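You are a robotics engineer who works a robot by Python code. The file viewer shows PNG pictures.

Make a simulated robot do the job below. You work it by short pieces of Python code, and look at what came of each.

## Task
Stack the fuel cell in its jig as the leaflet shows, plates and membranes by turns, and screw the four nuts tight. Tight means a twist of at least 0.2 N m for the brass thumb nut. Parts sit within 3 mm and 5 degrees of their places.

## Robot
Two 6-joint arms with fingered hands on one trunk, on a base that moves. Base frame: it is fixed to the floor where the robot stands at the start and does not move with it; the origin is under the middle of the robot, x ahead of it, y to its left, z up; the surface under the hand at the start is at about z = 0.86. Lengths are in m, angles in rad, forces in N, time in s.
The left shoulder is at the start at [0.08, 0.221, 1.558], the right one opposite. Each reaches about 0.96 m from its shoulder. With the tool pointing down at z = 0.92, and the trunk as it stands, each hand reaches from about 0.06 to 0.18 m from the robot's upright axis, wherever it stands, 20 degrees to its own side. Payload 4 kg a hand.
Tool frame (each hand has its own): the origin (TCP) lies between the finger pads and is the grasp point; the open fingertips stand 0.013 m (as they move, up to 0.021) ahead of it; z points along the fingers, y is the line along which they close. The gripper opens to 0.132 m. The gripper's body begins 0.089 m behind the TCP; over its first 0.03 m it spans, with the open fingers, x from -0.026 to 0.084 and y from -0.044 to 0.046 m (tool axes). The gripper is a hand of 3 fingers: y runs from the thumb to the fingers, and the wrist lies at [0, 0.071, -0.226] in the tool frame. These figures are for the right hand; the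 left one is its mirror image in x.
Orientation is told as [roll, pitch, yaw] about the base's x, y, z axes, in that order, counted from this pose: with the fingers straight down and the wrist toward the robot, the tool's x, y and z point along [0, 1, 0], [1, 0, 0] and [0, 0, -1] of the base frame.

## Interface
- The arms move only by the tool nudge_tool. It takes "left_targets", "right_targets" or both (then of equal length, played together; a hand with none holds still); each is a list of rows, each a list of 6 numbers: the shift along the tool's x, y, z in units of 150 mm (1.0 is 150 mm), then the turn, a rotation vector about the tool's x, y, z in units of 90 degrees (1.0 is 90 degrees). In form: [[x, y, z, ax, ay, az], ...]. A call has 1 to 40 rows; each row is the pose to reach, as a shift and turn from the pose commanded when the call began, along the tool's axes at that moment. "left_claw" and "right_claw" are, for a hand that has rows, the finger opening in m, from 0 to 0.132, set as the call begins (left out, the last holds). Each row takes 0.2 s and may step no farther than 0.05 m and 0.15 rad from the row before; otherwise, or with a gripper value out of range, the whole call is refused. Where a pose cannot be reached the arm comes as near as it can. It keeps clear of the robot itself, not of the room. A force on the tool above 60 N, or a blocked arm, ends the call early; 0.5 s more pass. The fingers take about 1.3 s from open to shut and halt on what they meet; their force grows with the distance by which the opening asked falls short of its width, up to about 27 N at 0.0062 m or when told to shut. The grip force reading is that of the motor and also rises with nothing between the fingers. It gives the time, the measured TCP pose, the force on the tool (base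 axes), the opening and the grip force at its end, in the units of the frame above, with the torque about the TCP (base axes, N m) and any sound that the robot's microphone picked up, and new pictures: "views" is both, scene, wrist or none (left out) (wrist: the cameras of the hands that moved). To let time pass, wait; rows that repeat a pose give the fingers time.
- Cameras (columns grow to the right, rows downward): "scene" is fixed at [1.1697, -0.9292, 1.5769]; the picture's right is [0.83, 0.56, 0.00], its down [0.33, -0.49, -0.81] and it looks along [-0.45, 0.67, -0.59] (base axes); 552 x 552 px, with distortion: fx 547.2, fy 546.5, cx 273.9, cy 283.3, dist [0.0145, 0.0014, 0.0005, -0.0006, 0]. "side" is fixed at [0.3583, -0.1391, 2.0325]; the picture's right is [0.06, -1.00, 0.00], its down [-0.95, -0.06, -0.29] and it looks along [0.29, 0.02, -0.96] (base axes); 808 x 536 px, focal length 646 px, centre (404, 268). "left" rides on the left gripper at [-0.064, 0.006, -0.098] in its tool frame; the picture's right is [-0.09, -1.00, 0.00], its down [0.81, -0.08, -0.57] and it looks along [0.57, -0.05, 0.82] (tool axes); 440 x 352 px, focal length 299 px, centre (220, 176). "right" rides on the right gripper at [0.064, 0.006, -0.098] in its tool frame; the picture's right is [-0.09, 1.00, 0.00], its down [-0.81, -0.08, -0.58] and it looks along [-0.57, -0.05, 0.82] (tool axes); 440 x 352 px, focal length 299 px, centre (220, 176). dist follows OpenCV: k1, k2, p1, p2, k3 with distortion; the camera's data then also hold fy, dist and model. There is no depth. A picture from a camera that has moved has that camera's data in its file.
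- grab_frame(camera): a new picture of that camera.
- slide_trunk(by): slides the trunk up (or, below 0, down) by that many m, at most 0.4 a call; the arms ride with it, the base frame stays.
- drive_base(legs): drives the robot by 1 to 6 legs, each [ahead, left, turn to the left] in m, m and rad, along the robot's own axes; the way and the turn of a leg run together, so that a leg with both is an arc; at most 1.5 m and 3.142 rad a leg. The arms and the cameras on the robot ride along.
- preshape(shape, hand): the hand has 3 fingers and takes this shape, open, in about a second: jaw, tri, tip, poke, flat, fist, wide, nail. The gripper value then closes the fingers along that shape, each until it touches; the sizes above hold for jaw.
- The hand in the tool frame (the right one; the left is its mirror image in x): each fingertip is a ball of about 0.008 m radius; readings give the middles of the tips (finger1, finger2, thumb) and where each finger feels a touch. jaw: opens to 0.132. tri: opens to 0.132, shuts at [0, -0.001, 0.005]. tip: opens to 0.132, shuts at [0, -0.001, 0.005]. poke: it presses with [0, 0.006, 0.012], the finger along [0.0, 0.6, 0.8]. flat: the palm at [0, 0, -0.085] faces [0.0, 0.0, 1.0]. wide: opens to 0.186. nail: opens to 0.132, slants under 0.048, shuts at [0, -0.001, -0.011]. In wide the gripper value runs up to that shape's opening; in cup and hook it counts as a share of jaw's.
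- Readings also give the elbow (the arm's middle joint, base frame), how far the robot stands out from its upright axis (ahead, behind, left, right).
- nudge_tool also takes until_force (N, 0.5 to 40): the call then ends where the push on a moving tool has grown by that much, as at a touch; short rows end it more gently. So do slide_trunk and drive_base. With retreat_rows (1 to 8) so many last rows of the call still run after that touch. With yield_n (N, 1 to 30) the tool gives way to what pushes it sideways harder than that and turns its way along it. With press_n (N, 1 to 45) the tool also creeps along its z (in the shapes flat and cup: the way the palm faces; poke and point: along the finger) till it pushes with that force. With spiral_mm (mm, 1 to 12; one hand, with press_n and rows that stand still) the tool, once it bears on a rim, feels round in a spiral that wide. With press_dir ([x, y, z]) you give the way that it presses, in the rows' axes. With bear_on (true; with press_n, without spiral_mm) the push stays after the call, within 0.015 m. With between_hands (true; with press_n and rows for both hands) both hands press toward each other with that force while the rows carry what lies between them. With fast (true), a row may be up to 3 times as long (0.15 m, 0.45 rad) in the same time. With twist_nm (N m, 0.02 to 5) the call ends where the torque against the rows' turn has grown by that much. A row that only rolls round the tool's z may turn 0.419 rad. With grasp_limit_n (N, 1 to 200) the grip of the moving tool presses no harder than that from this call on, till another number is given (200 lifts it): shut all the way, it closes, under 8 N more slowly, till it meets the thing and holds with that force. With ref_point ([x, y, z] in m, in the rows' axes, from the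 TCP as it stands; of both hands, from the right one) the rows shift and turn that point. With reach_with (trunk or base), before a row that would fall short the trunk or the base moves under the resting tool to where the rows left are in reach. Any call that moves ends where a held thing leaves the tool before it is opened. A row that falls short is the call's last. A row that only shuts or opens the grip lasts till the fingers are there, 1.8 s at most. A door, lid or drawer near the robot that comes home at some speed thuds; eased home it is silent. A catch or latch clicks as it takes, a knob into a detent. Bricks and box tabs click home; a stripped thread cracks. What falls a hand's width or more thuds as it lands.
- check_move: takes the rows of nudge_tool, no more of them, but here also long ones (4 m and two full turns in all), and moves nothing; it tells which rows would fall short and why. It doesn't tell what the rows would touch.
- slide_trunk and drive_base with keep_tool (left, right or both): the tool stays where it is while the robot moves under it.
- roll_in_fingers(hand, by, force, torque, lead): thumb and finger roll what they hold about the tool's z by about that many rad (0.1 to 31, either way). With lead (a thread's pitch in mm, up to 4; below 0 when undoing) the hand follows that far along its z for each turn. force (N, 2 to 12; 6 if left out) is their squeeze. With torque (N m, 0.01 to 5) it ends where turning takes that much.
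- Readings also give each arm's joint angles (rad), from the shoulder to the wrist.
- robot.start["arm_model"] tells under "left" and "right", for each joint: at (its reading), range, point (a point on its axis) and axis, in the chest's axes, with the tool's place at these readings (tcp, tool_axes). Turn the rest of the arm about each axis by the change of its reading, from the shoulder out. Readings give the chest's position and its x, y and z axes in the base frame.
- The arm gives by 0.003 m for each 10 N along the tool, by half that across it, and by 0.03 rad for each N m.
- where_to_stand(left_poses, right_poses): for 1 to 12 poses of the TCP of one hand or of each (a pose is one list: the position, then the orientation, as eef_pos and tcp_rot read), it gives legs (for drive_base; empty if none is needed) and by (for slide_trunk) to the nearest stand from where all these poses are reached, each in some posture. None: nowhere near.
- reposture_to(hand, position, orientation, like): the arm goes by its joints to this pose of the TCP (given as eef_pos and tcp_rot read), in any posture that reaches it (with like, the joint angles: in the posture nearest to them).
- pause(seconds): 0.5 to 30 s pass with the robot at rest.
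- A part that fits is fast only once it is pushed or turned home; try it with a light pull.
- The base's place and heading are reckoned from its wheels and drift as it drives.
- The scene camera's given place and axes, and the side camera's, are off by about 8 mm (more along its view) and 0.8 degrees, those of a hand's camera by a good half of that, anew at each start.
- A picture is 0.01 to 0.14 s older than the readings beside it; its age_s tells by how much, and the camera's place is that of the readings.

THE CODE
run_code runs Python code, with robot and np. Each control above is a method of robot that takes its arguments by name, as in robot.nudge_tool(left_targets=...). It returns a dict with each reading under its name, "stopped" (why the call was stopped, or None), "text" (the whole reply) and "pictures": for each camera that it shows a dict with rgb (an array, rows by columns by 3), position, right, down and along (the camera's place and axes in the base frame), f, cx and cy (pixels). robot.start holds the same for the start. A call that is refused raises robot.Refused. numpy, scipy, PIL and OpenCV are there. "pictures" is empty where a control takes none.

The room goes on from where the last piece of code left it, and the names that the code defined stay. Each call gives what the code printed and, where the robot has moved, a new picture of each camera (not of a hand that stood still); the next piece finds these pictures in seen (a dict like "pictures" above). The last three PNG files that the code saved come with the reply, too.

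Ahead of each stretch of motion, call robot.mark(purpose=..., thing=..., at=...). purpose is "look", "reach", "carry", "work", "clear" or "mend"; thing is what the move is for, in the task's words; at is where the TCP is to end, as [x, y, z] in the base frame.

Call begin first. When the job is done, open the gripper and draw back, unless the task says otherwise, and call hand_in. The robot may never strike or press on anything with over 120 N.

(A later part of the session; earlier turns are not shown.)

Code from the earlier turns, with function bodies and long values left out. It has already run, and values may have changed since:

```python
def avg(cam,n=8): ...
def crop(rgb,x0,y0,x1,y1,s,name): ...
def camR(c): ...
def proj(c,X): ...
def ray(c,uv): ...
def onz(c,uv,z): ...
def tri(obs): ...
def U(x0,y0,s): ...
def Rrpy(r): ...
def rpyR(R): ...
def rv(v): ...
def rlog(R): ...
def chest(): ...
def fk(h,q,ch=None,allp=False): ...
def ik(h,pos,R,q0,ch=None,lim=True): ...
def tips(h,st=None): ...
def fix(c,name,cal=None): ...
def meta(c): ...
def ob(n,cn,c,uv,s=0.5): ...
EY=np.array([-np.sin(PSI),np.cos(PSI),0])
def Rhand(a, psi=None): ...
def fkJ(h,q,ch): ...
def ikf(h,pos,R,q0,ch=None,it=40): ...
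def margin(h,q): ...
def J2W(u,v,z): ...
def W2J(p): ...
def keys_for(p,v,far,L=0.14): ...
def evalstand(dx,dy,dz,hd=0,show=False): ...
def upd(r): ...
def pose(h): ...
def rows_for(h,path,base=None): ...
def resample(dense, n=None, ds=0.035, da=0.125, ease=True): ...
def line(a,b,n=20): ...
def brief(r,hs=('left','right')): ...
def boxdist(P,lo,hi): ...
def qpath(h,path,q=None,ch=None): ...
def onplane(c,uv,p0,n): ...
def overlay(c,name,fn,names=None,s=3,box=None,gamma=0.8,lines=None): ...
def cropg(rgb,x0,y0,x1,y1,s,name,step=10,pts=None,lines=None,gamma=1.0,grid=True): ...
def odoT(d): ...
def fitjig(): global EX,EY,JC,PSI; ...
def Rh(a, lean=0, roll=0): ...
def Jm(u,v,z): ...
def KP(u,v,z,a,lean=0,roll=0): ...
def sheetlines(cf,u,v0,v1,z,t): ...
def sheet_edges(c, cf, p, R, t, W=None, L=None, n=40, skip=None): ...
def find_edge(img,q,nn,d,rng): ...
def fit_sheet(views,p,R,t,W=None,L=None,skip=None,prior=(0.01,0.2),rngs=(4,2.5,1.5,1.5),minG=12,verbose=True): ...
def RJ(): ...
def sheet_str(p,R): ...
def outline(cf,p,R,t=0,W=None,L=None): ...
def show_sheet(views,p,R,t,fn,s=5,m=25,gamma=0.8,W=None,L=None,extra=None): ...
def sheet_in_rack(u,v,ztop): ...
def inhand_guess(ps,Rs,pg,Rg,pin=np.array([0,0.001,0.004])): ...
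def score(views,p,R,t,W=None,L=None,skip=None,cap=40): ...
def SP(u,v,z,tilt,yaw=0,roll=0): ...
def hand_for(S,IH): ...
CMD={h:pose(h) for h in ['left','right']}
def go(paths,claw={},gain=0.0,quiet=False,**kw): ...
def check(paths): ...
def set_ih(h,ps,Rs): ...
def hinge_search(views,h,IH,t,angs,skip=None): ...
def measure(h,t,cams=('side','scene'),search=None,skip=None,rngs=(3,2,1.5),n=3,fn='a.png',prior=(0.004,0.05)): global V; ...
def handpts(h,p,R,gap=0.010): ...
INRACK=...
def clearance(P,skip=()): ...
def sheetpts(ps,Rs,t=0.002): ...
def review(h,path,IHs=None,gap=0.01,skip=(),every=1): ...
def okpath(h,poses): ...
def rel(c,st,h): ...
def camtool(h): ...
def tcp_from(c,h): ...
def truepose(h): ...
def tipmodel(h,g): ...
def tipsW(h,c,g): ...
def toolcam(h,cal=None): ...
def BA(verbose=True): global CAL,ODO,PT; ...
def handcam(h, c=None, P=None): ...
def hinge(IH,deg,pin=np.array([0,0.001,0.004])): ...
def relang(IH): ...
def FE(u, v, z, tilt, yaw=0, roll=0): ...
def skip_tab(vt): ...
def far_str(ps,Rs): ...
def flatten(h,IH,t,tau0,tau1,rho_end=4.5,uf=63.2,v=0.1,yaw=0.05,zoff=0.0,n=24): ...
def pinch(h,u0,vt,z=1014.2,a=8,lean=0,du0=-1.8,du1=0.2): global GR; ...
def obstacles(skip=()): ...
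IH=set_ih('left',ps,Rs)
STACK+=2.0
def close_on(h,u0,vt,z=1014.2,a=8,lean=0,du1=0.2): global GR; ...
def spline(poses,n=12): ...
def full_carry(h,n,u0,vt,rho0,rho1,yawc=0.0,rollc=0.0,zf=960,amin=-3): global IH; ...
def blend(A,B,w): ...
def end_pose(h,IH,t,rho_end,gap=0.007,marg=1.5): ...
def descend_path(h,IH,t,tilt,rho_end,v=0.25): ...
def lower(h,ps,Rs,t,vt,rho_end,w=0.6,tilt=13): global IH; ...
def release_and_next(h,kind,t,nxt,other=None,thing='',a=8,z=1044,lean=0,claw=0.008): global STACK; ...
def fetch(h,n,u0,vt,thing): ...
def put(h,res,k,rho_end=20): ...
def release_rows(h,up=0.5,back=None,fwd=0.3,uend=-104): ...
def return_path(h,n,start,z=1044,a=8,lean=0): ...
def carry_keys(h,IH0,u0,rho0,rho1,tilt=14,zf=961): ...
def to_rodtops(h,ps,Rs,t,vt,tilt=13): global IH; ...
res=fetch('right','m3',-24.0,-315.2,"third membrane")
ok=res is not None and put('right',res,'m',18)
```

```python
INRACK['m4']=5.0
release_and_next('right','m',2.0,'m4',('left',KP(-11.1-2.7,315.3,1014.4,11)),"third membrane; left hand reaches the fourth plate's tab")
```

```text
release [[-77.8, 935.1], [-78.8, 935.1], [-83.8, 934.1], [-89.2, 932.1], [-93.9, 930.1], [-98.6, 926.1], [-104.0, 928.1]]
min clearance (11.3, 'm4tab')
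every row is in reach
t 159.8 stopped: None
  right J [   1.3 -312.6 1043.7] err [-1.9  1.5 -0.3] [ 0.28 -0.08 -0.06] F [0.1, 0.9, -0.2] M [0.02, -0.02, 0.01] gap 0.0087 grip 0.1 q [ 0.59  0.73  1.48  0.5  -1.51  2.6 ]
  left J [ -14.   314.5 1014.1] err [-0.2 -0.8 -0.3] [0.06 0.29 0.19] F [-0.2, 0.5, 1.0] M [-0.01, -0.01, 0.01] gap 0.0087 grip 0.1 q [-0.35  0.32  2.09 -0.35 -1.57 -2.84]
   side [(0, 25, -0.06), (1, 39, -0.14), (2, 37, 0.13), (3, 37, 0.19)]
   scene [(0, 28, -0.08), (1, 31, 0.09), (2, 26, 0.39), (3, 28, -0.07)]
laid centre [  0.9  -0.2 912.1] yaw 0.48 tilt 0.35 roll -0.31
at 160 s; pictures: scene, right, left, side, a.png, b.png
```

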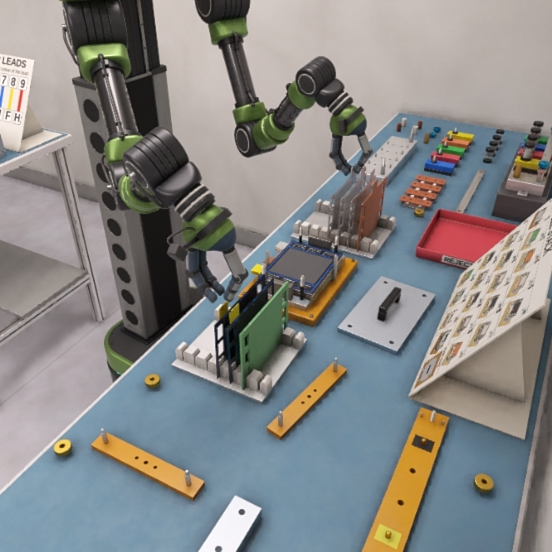

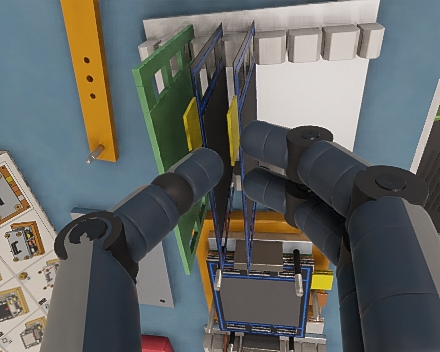

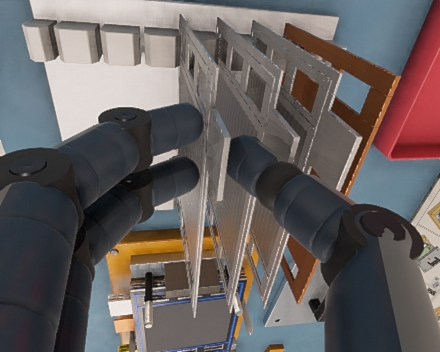

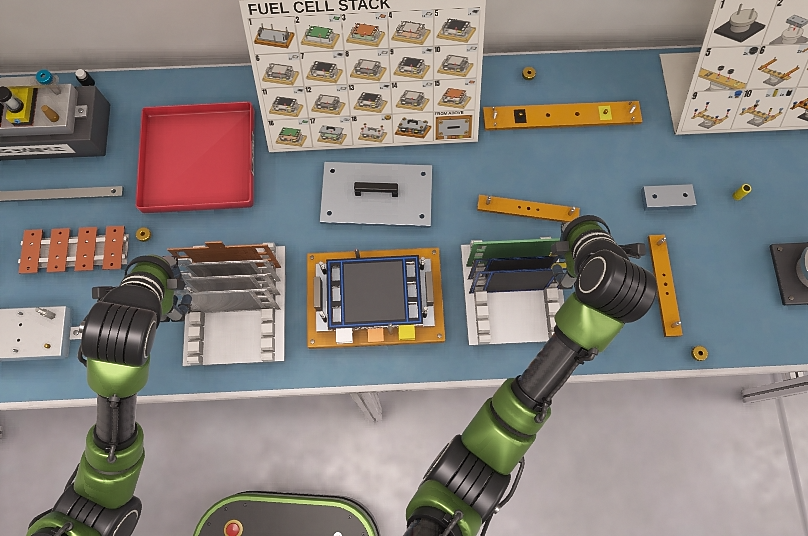

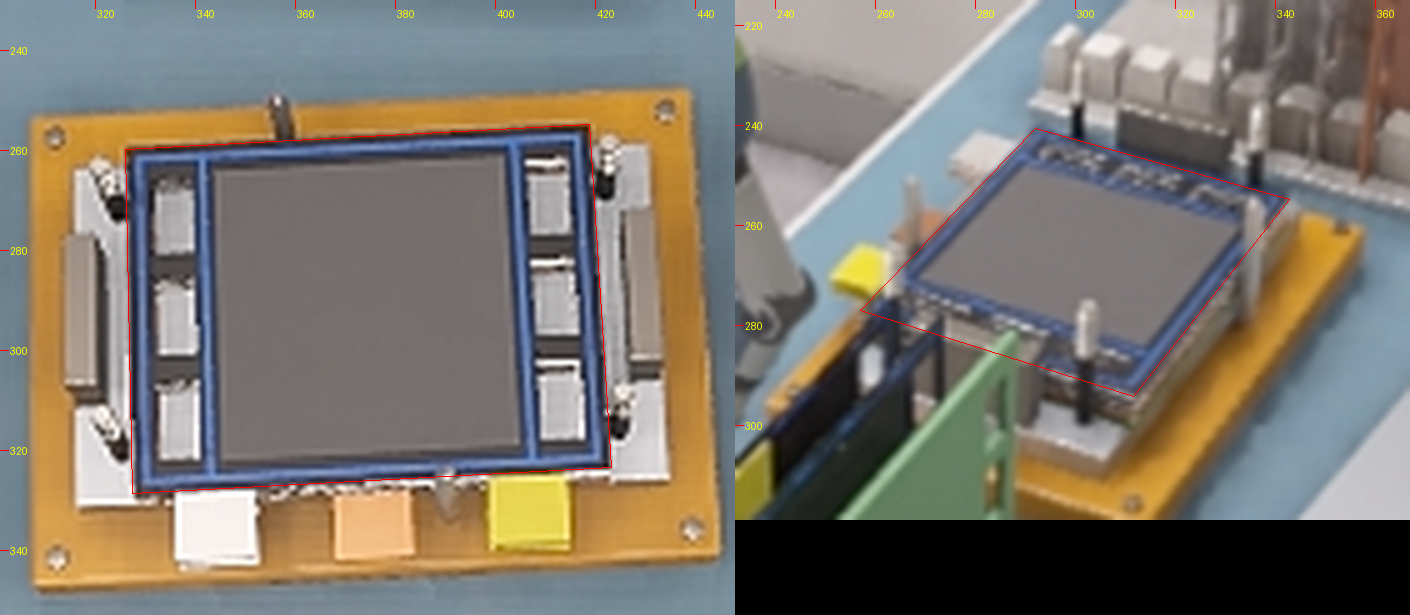

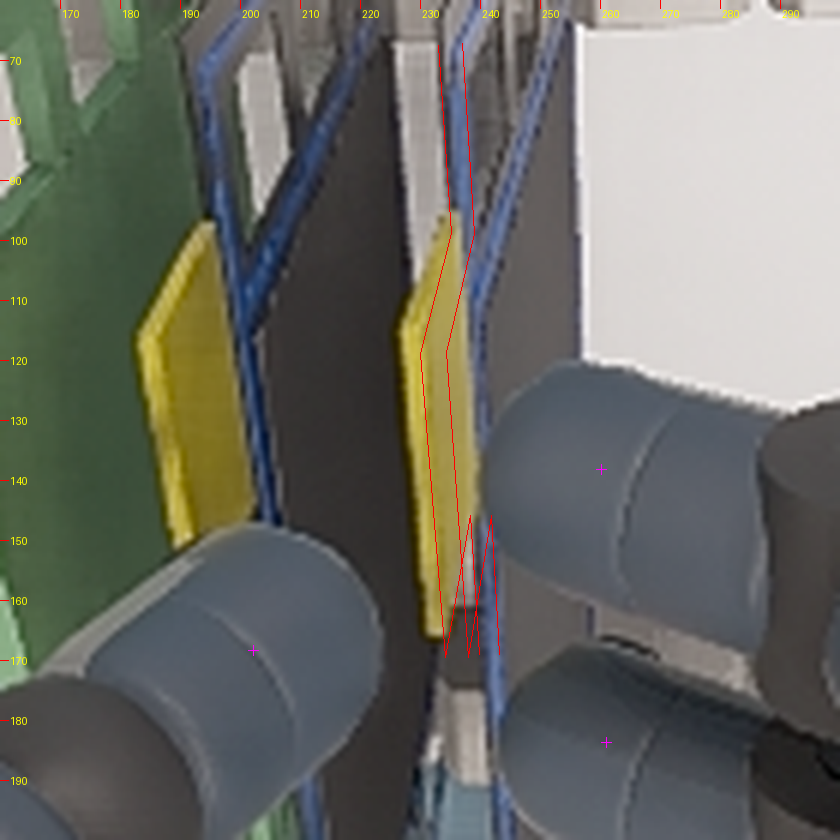

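```python
res=fetch('left','p4',-13.2,315.3,"fourth steel plate")
ok=res is not None and put('left',res,'p',16); print(ok)
```

```text
t 161.0 stopped: None
  left J [ -12.1  313.3 1012.8] err [ 0.9 -2.  -1.4] [ 0.23 -0.02  0.1 ] F [-0.4, 0.7, -0.3] M [-0.02, 0.14, 0.01] gap 0.0011 grip 27.2 q [-0.34  0.35  2.06 -0.33 -1.62 -2.85]
  | left_touch: [[-0.0115, 0.0024, 0.0054], [0.0118, 0.0028, 0.005], [-0.0007, -0.0012, 0.0015]]
sheet clearance (8.8, 'rod4590')
every row is in reach
t 166.0 stopped: None
  left J [-78.3  52.9 993.1] err [ 0.1 -1.7 -0.3] [-0.03 -0.01  0.07] F [0.0, -0.4, 0.0] M [0.02, 0.04, 0.01] gap 0.0018 grip 27.2 q [-1.06  0.24  1.42 -2.03 -1.16 -1.42]
  | left_touch: [[-0.0112, 0.0011, 0.0045], [0.0119, 0.0024, 0.0038], [0.0003, -0.0013, 0.0023]]
expected centre [ -0.4  -0.3 974.4] yaw 0.25 tilt 13.00 roll -0.00
hinge angle 4.5
   side [(0, 28, -0.31), (1, 40, -0.13), (2, 38, 0.07), (3, 39, 0.1)]
   scene [(0, 24, -0.27), (1, 23, -0.65), (2, 39, -0.03), (3, 40, -0.01)]
fit      centre [  1.6   0.3 980. ] yaw 0.74 tilt 8.76 roll 0.69
far edge [ 64.9   1.1 970.2] rel 4.953304943618215
t 167.4 stopped: None
  left J [-77.7  53.3 985.1] err [ 0.7 -0.6 -0.4] [ 0.17 -0.2   0.14] F [-1.0, 0.5, -0.8] M [0.02, 0.1, -0.03] gap 0.0017 grip 27.2 q [-1.06  0.24  1.45 -1.95 -1.14 -1.47]
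  | left_touch: [[-0.011, 0.0013, 0.0035], [0.0116, 0.0017, 0.0043], [0.0, -0.0011, 0.0026]]
expected centre [  0.   -0.1 966.9] yaw 0.25 tilt 13.00 roll -0.00
   side [(0, 25, -0.5), (1, 40, 0.01), (2, 39, -0.02), (3, 40, -0.09)]
   scene [(0, 18, 0.02), (1, 40, -0.3), (2, 31, -0.16), (3, 40, 0.07)]
fit      centre [  1.1  -0.6 966.1] yaw 0.39 tilt 13.29 roll 0.08
far edge [ 63.4  -0.2 951.4]
end tilt 9.0 TCP [-79.3  54.2 938.2] (2.0, 'laidtab_p')
every row is in reach
t 170.2 stopped: None
  left J [-79.1  53.2 938.2] err [ 0.2 -1.2  0. ] [ 0.1  -0.23  0.03] F [-0.1, 2.1, 1.2] M [0.0, -0.11, 0.0] gap 0.0014 grip 27.5 q [-1.06  0.23  1.41 -1.84 -1.13 -1.47]
  | left_touch: [[-0.0126, 0.002, 0.0024], [0.0105, 0.0011, 0.0025], [0.0, -0.0007, 0.0033]]
expected centre [  0.5  -0.  924.2] yaw 0.25 tilt 9.00 roll 0.00
hinge angle 2
   side [(0, 16, -0.66), (1, 40, -0.11), (2, 36, -0.04), (3, 39, -0.04)]
   scene [(0, 28, -0.16), (1, 37, -0.26), (2, 36, 0.01), (3, 36, 0.0)]
fit      centre [  1.4  -0.2 930. ] yaw 0.65 tilt 9.11 roll -3.84
far edge [ 64.6   0.5 919.9]
True
at 170 s; pictures: scene, left, side, a.png
```

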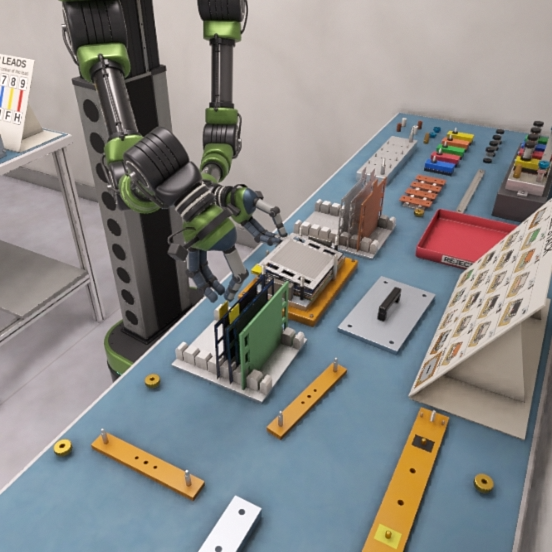

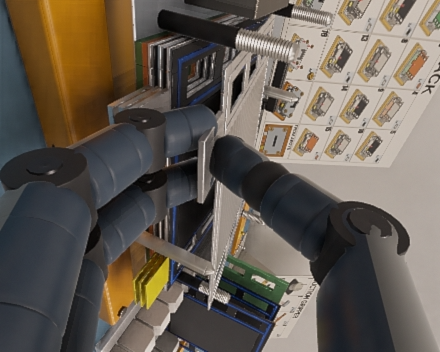

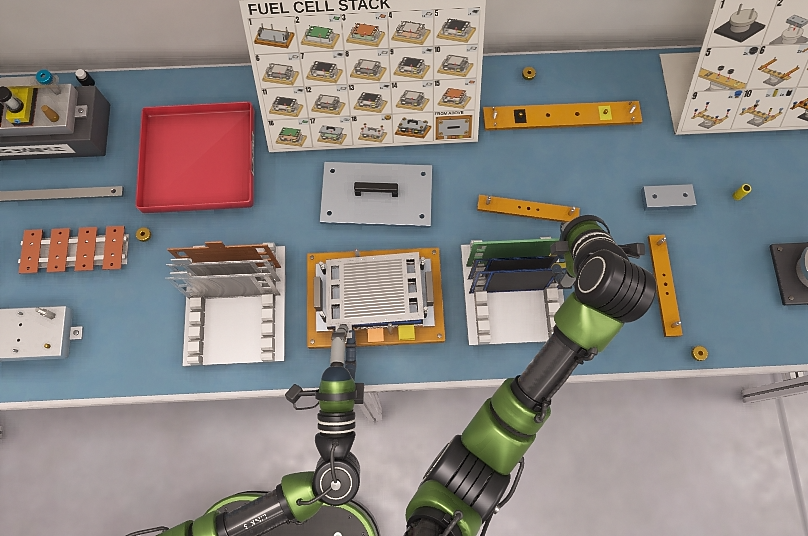

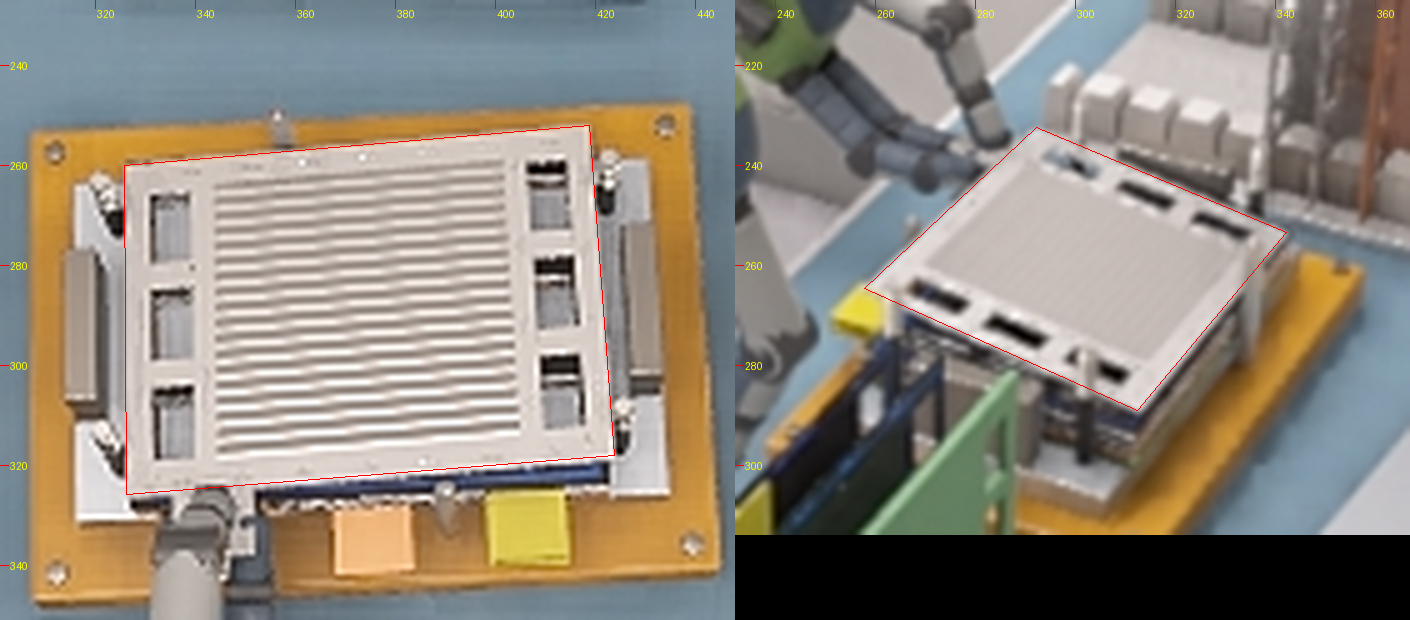

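```python
INRACK['p5']=16.0
release_and_next('left','p',2.0,'p5',('right',KP(6.5-2.5,-315.3,1014.5,11)),"fourth steel plate; right hand reaches the fourth membrane's tab")
```

```text
release [[-79.0, 938.7], [-80.0, 938.7], [-84.7, 936.7], [-89.9, 934.7], [-94.4, 933.2], [-98.8, 929.2], [-104.0, 931.2]]
min clearance (11.3, 'p5tab')
every row is in reach
t 175.2 stopped: None
  left J [  14.   313.6 1042.9] err [-0.2 -0.5 -1.1] [-0.06 -0.02 -0.11] F [-0.4, -0.6, 0.3] M [-0.02, 0.0, 0.01] gap 0.0085 grip 0.0 q [-0.31  0.46  2.   -0.31 -1.66 -2.88]
  right J [   3.6 -314.5 1014.8] err [-0.4  0.8  0.3] [-0.06 -0.12  0.  ] F [-0.1, -0.2, -0.6] M [0.02, -0.01, 0.0] gap 0.0088 grip 0.0 q [ 0.6   0.67  1.48  0.54 -1.42  2.56]
  | right_touch: [-, -, [0.0005, -0.0281, -0.0017]]
   side [(0, 17, -0.62), (1, 40, -0.16), (2, 40, 0.0), (3, 40, -0.0)]
   scene [(0, 25, -0.18), (1, 35, -0.15), (2, 40, 0.05), (3, 20, -0.06)]
laid centre [  0.8   0.8 914.7] yaw -0.22 tilt 0.09 roll -0.35
at 175 s; pictures: scene, right, left, side, a.png, b.png
```

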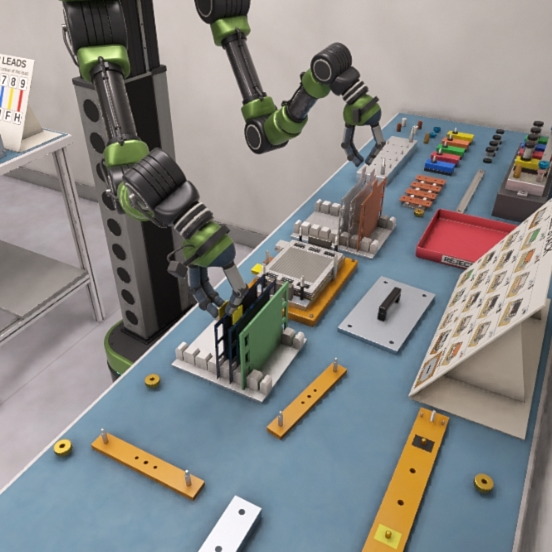

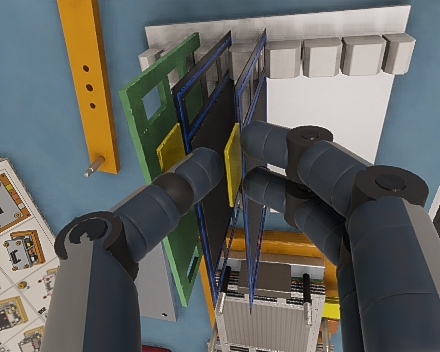

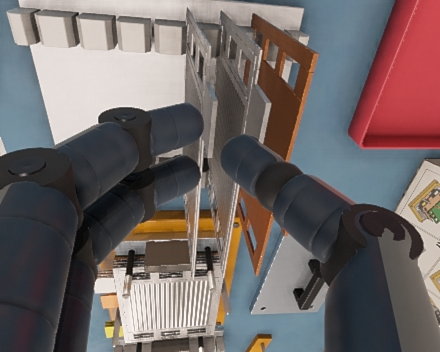

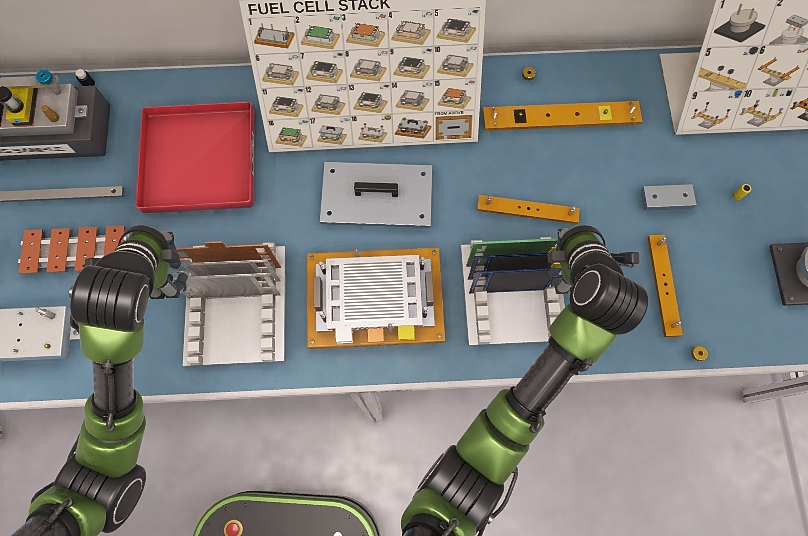

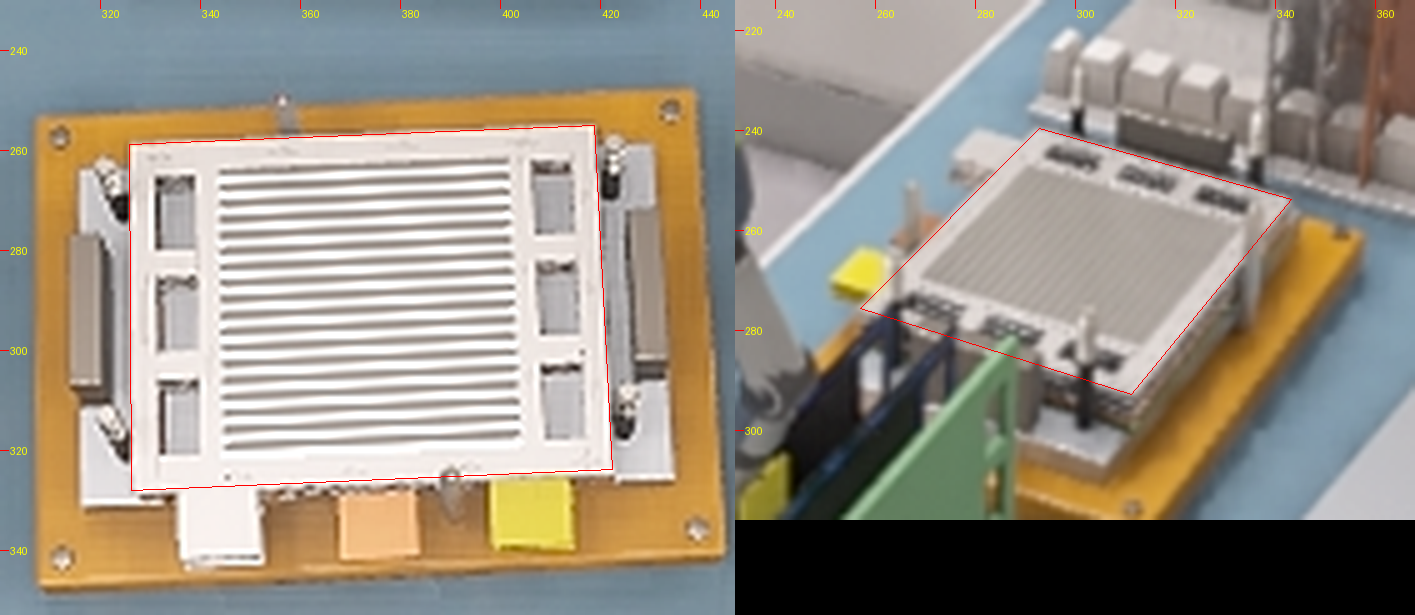

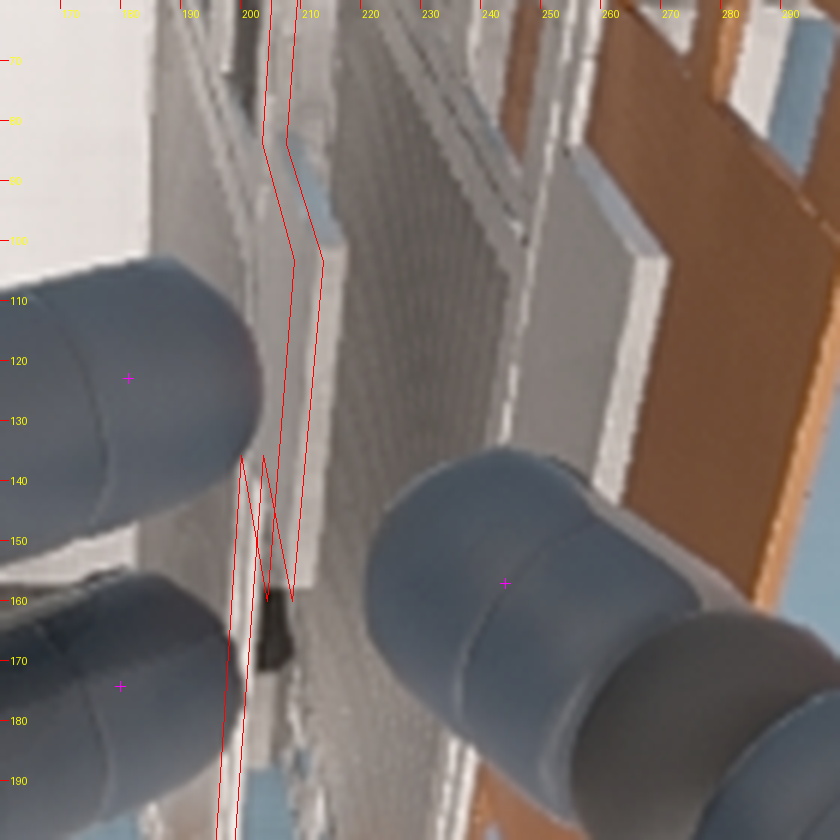

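```python
_dp=descend_path
def descend_path(h,IH,t,tilt,rho_end,v=None): return _dp(h,IH,t,tilt,rho_end,v=0.6 if h=='left' else 0.1)
INRACK['m5']=31
res=fetch('right','m4',3.0,-315.2,"fourth membrane")
ok=res is not None and put('right',res,'m',18); print(ok)
```

```text
t 176.4 stopped: None
  right J [   2.  -314.1 1014.7] err [-1.2  1.1  0.5] [0.11 0.15 0.03] F [-0.1, -0.5, 0.4] M [-0.03, 0.08, 0.0] gap 0.0018 grip 26.6 q [ 0.59  0.7   1.45  0.5  -1.46  2.57]
  | right_touch: [[0.012, 0.0015, 0.0035], [-0.0112, 0.0005, 0.0054], [0.0002, -0.0006, 0.0019]]
sheet clearance (6.9, 'rod4590')
every row is in reach
t 181.3 stopped: None
  right J [-77.6 -55.5 993. ] err [0.1 0.2 1.1] [-0.07 -0.04  0.01] F [0.2, 0.4, -0.1] M [0.0, -0.01, -0.01] gap 0.0018 grip 27.7 q [ 0.35 -0.32  2.11  1.88 -0.47  1.4 ]
  | right_touch: [[0.0114, 0.0012, 0.0036], [-0.0106, 0.0007, 0.0039], [-0.0001, 0.0003, 0.0019]]
expected centre [ -0.4  -0.3 972.4] yaw 0.25 tilt 13.00 roll -0.00
hinge angle -2.5
   side [(0, 28, -0.11), (1, 31, -0.08), (2, 20, -0.02), (3, 35, -0.01)]
   scene [(0, 28, -0.14), (1, 23, -0.19), (2, 37, 0.01), (3, 39, 0.0)]
fit      centre [ -0.2   0.3 970.2] yaw 0.38 tilt 16.39 roll -0.05
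far edge [ 61.2   0.7 952.1] rel 4.608524203954077
t 182.7 stopped: None
  right J [-78.4 -55.1 983.6] err [ 0.3  0.8 -0.3] [ 0.16 -0.15 -0.24] F [-0.2, -0.5, -1.1] M [0.0, 0.01, 0.02] gap 0.0018 grip 27.0 q [ 0.35 -0.34  2.06  2.13 -0.51  1.14]
  | right_touch: [[0.0117, 0.0009, 0.0032], [-0.0106, 0.0011, 0.0037], [-0.0005, 0.0003, 0.0027]]
expected centre [  0.   -0.1 966.9] yaw 0.25 tilt 13.00 roll 0.00
   side [(0, 20, -0.08), (1, 26, 0.01), (2, 31, 0.14), (3, 35, 0.01)]
   scene [(0, 17, 0.66), (1, 31, 0.0), (2, 35, -0.11), (3, 39, 0.03)]
fit      centre [ -2.2  -0.6 967.6] yaw -0.32 tilt 12.43 roll 0.12
far edge [ 60.3  -1.  953.8]
end tilt 9.5 TCP [-76.7 -56.2 939.4] (1.8, 'laidtab_m')
every row is in reach
t 185.6 stopped: None
  right J [-77.8 -56.1 940. ] err [-1.1  0.   0.6] [ 0.29 -0.18  0.  ] F [0.9, 0.3, 0.7] M [0.14, -0.06, 0.0] gap 0.0013 grip 27.2 q [ 0.35 -0.32  2.03  1.78 -0.47  1.45]
  | right_touch: [[0.0118, 0.0043, 0.0021], [-0.0111, -0.0004, 0.0022], [-0.0009, -0.0003, 0.0039]]
expected centre [  0.6  -0.2 926.3] yaw 0.25 tilt 9.50 roll 0.00
hinge angle 9
   side [(0, 28, 0.07), (1, 32, 0.09), (2, 17, 0.36), (3, 27, 0.3)]
   scene [(0, 12, -0.6), (1, 12, -0.2), (2, 27, 0.09), (3, 28, 0.01)]
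fit      centre [  2.6   2.6 938.8] yaw -0.85 tilt 4.00 roll -0.88
far edge [ 66.4   1.6 934.3]
False
at 186 s; pictures: scene, right, side, a.png
```

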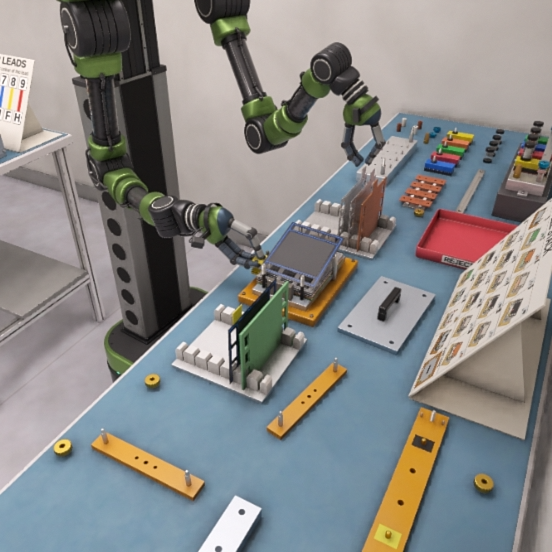

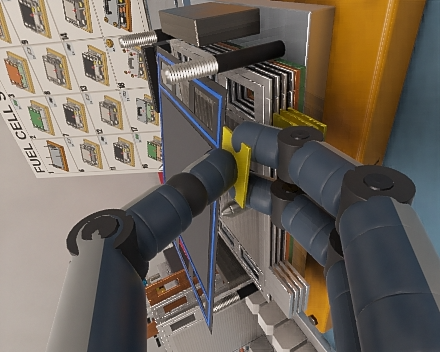

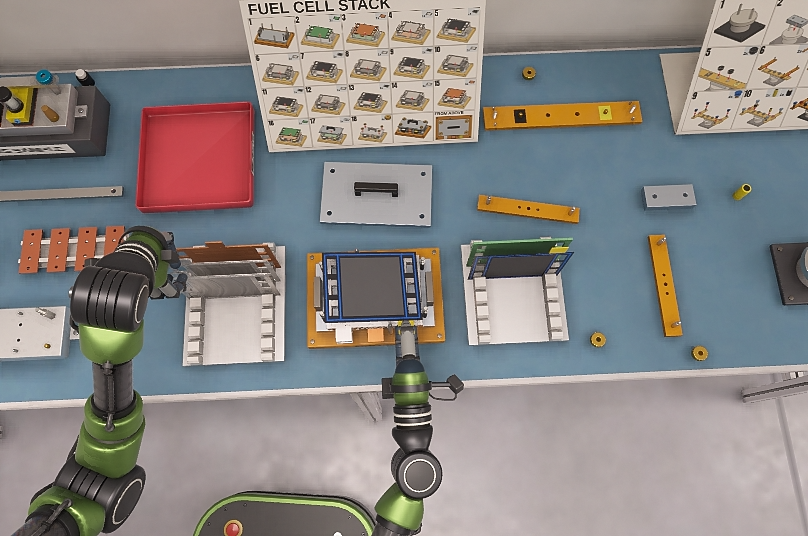

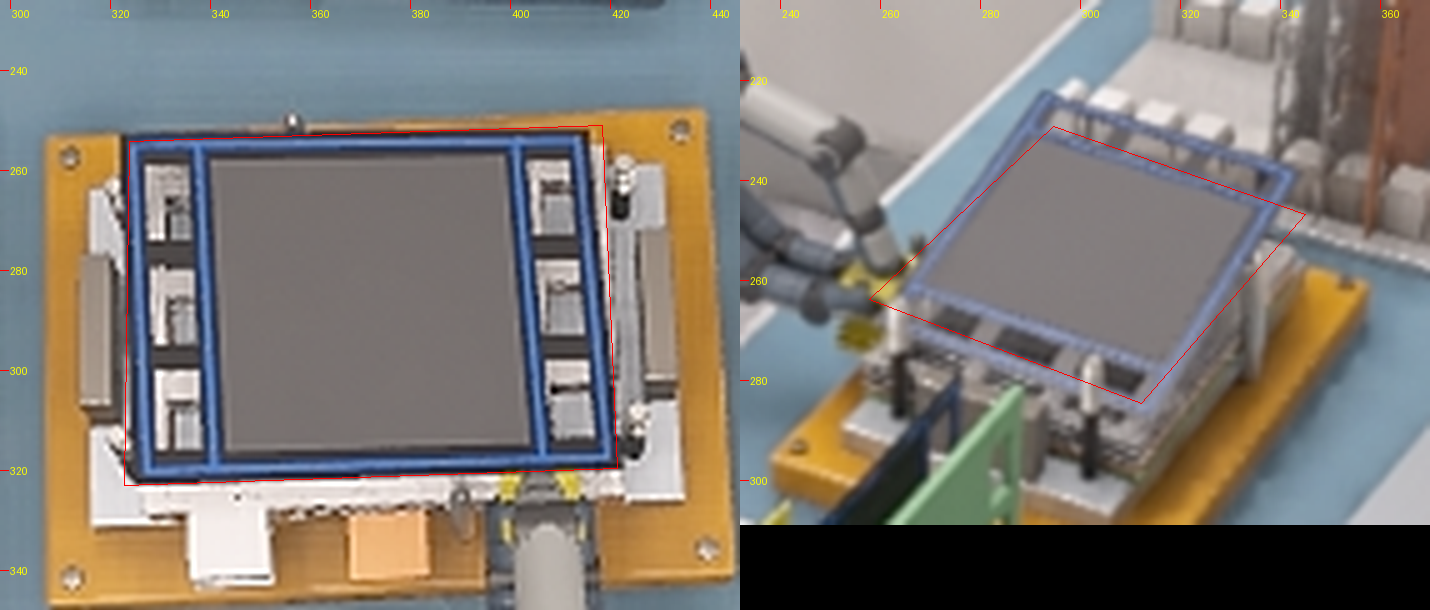

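```python
IH=hinge(IH,8-relang(IH))
robot.mark(purpose="mend",thing="fourth membrane, caught on a rod top",at=list(map(float,Jm(-78,-56,990))))
tg=hand_for(FE(62,-0.5,959,13,0.1),IH)
r=go({'right':resample(line(CMD['right'],tg),n=6)+[tg]})
ps,Rs=measure('right',0.001,search=np.arange(-6,20,0.5),skip=skip_tab(-55),rngs=(4,3,2,1.5),n=5,prior=(0.006,0.1)); print('far edge',far_str(ps,Rs),'rel',relang(set_ih('right',ps,Rs)))
```

```text
t 188.0 stopped: None
  right J [-77.1 -55.1 990.3] err [ 0.1  1.2 -0.4] [0.13 0.13 0.08] F [-0.5, -0.7, -0.6] M [0.01, 0.02, -0.01] gap 0.0013 grip 27.3 q [ 0.36 -0.32  2.11  1.88 -0.48  1.4 ]
  | right_touch: [[0.0118, 0.0007, 0.0032], [-0.0109, 0.0007, 0.0025], [0.0005, -0.0014, 0.0028]]
expected centre [ -0.4  -0.6 973.4] yaw 0.10 tilt 13.00 roll -0.00
hinge angle 0.5
   side [(0, 28, -0.05), (1, 23, -0.11), (2, 21, 0.0), (3, 36, 0.11)]
   scene [(0, 28, -0.13), (1, 25, -0.1), (2, 40, 0.02), (3, 39, -0.01)]
fit      centre [  0.2   1.3 972.2] yaw 1.65 tilt 14.36 roll 1.17
far edge [ 62.1   3.1 956.4] rel 6.6396106488270865
at 188 s; pictures: scene, right, side, a.png
```

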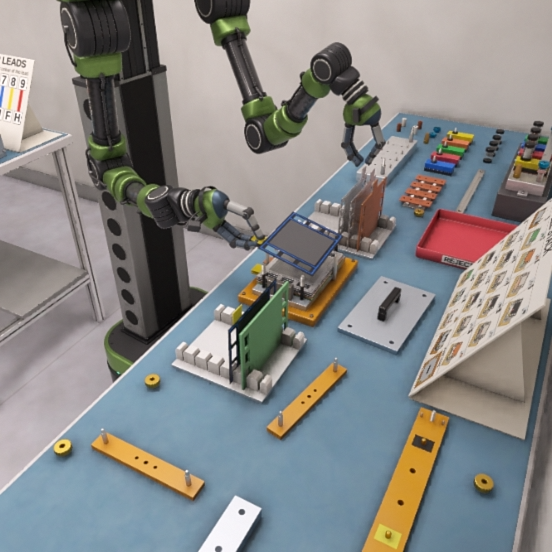

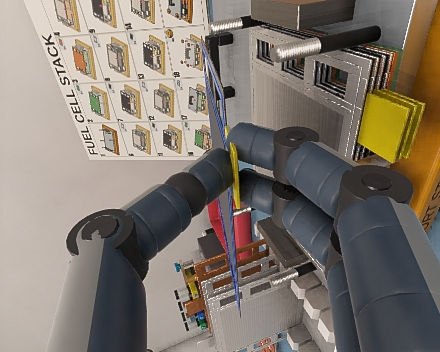

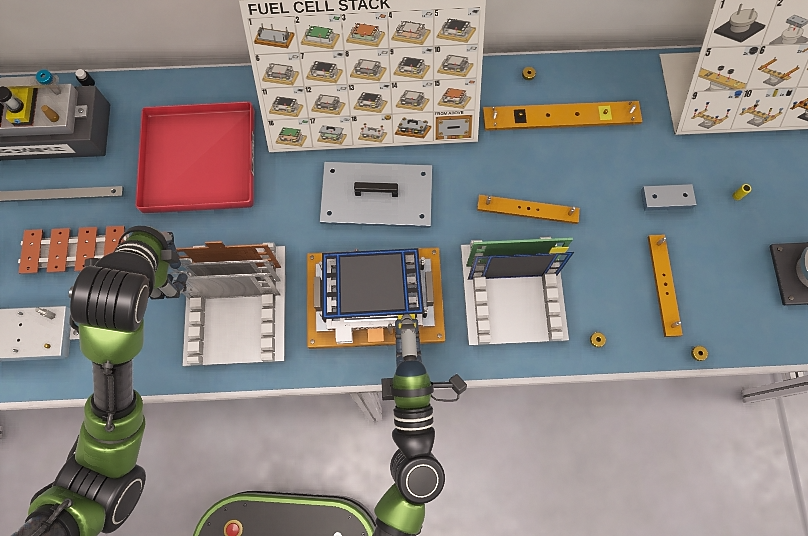

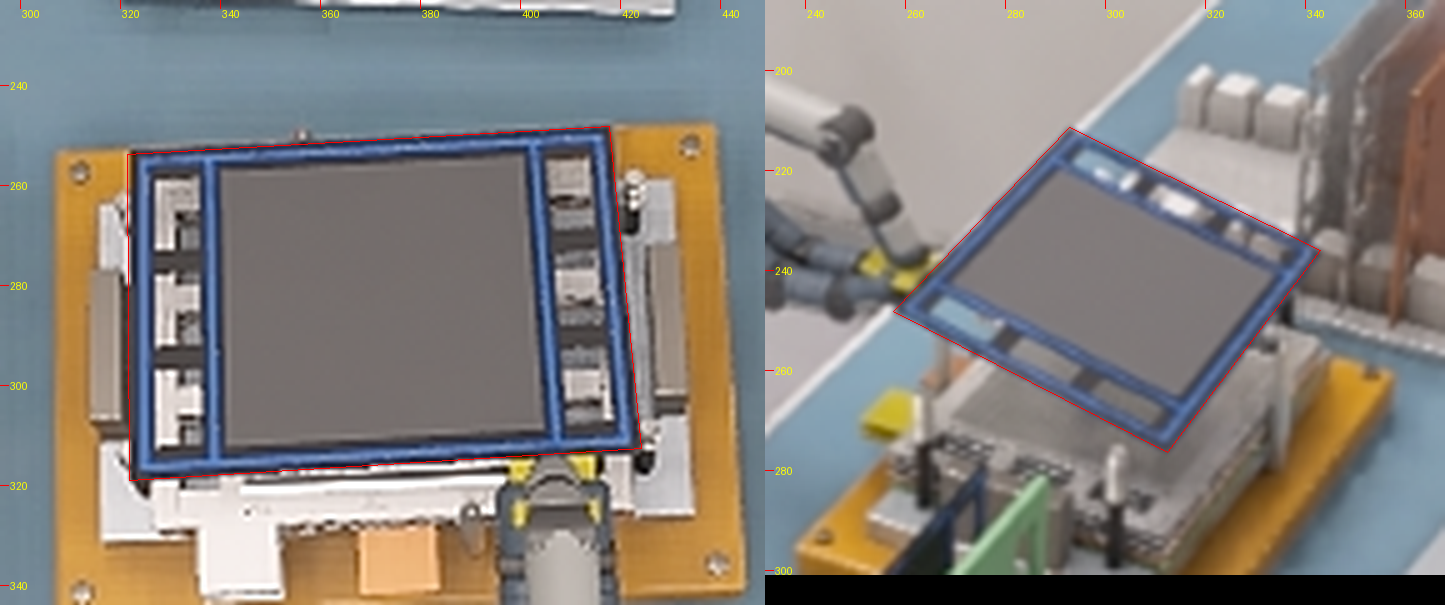

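```python
import inspect
print(sheet_str(ps,Rs), far_str(ps,Rs))
IH=set_ih('right',ps,Rs)
a,b=measure('right',0.001,skip=skip_tab(-55),search=np.arange(-3,3.1,0.5),n=6,rngs=(3,2,1.5,1.5))
print(far_str(a,b), relang(set_ih('right',a,b)))
```

```text
centre [  0.2   1.3 972.2] yaw 1.65 tilt 14.36 roll 1.17 [ 62.1   3.1 956.4]
expected centre [  0.2   1.3 972.2] yaw 1.65 tilt 14.36 roll 1.17
hinge angle 0.0
   side [(0, 28, -0.03), (1, 28, -0.12), (2, 21, 0.01), (3, 37, 0.11)]
   scene [(0, 28, -0.14), (1, 26, -0.09), (2, 40, 0.02), (3, 39, -0.01)]
fit      centre [  0.2   1.3 972.2] yaw 1.63 tilt 14.35 roll 1.18
[ 62.1   3.1 956.4] 6.649204876414217
at 188 s; pictures: a.png
```

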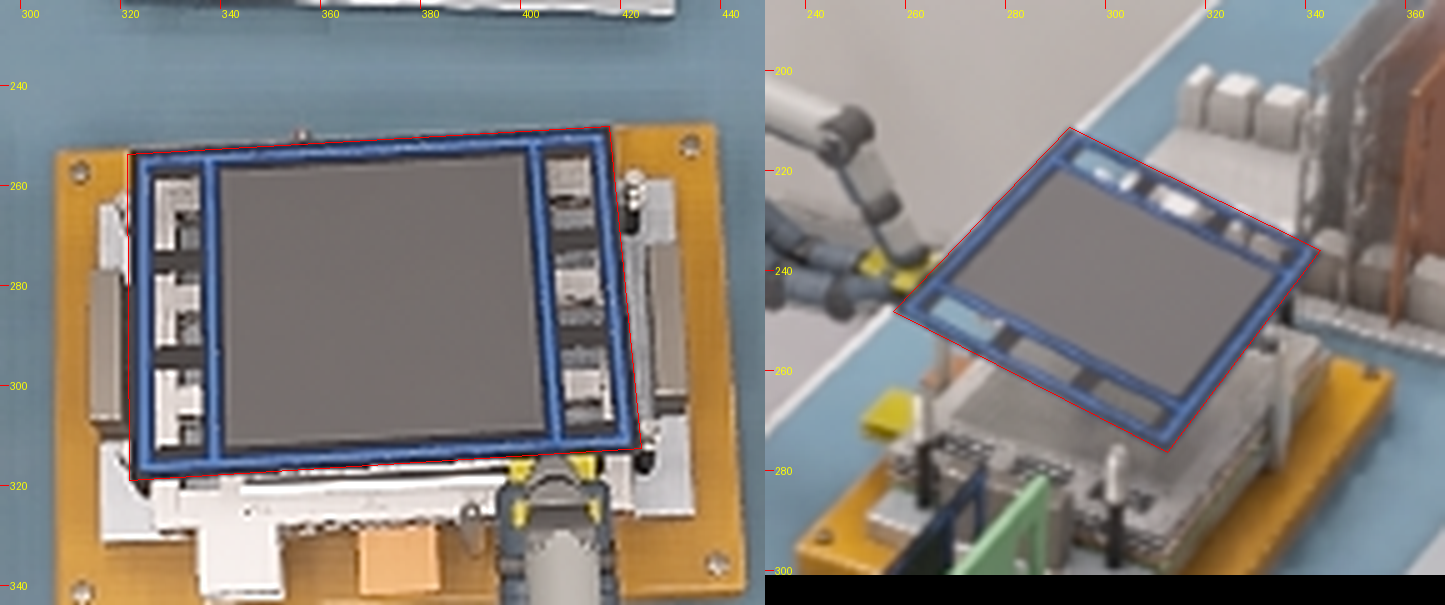

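```python
robot.mark(purpose="carry",thing="fourth membrane",at=list(map(float,Jm(-81,-55,STACK+22))))
ps,Rs=to_rodtops('right',a,b,0.001,-55)
```

```text
t 189.0 stopped: None
  right J [-77.3 -56.  982.6] err [ 1.6 -0.1 -2. ] [ 0.2  -0.13  0.01] F [0.7, 0.8, 0.0] M [0.0, 0.01, 0.0] gap 0.0013 grip 26.4 q [ 0.34 -0.34  2.08  2.03 -0.47  1.22]
  | right_touch: [[0.0116, 0.0008, 0.0032], [-0.0106, 0.0005, 0.0031], [0.0007, -0.0015, 0.0028]]
expected centre [  0.   -0.1 966.9] yaw 0.25 tilt 13.00 roll 0.00
   side [(0, 20, -0.09), (1, 30, 0.04), (2, 28, 0.19), (3, 38, -0.0)]
   scene [(0, 17, 0.67), (1, 30, 0.01), (2, 38, -0.12), (3, 40, 0.05)]
fit      centre [ -2.2  -0.9 967.9] yaw -0.49 tilt 12.34 roll -0.13
far edge [ 60.3  -1.5 954.2]
at 189 s; pictures: scene, right, side, a.png
```

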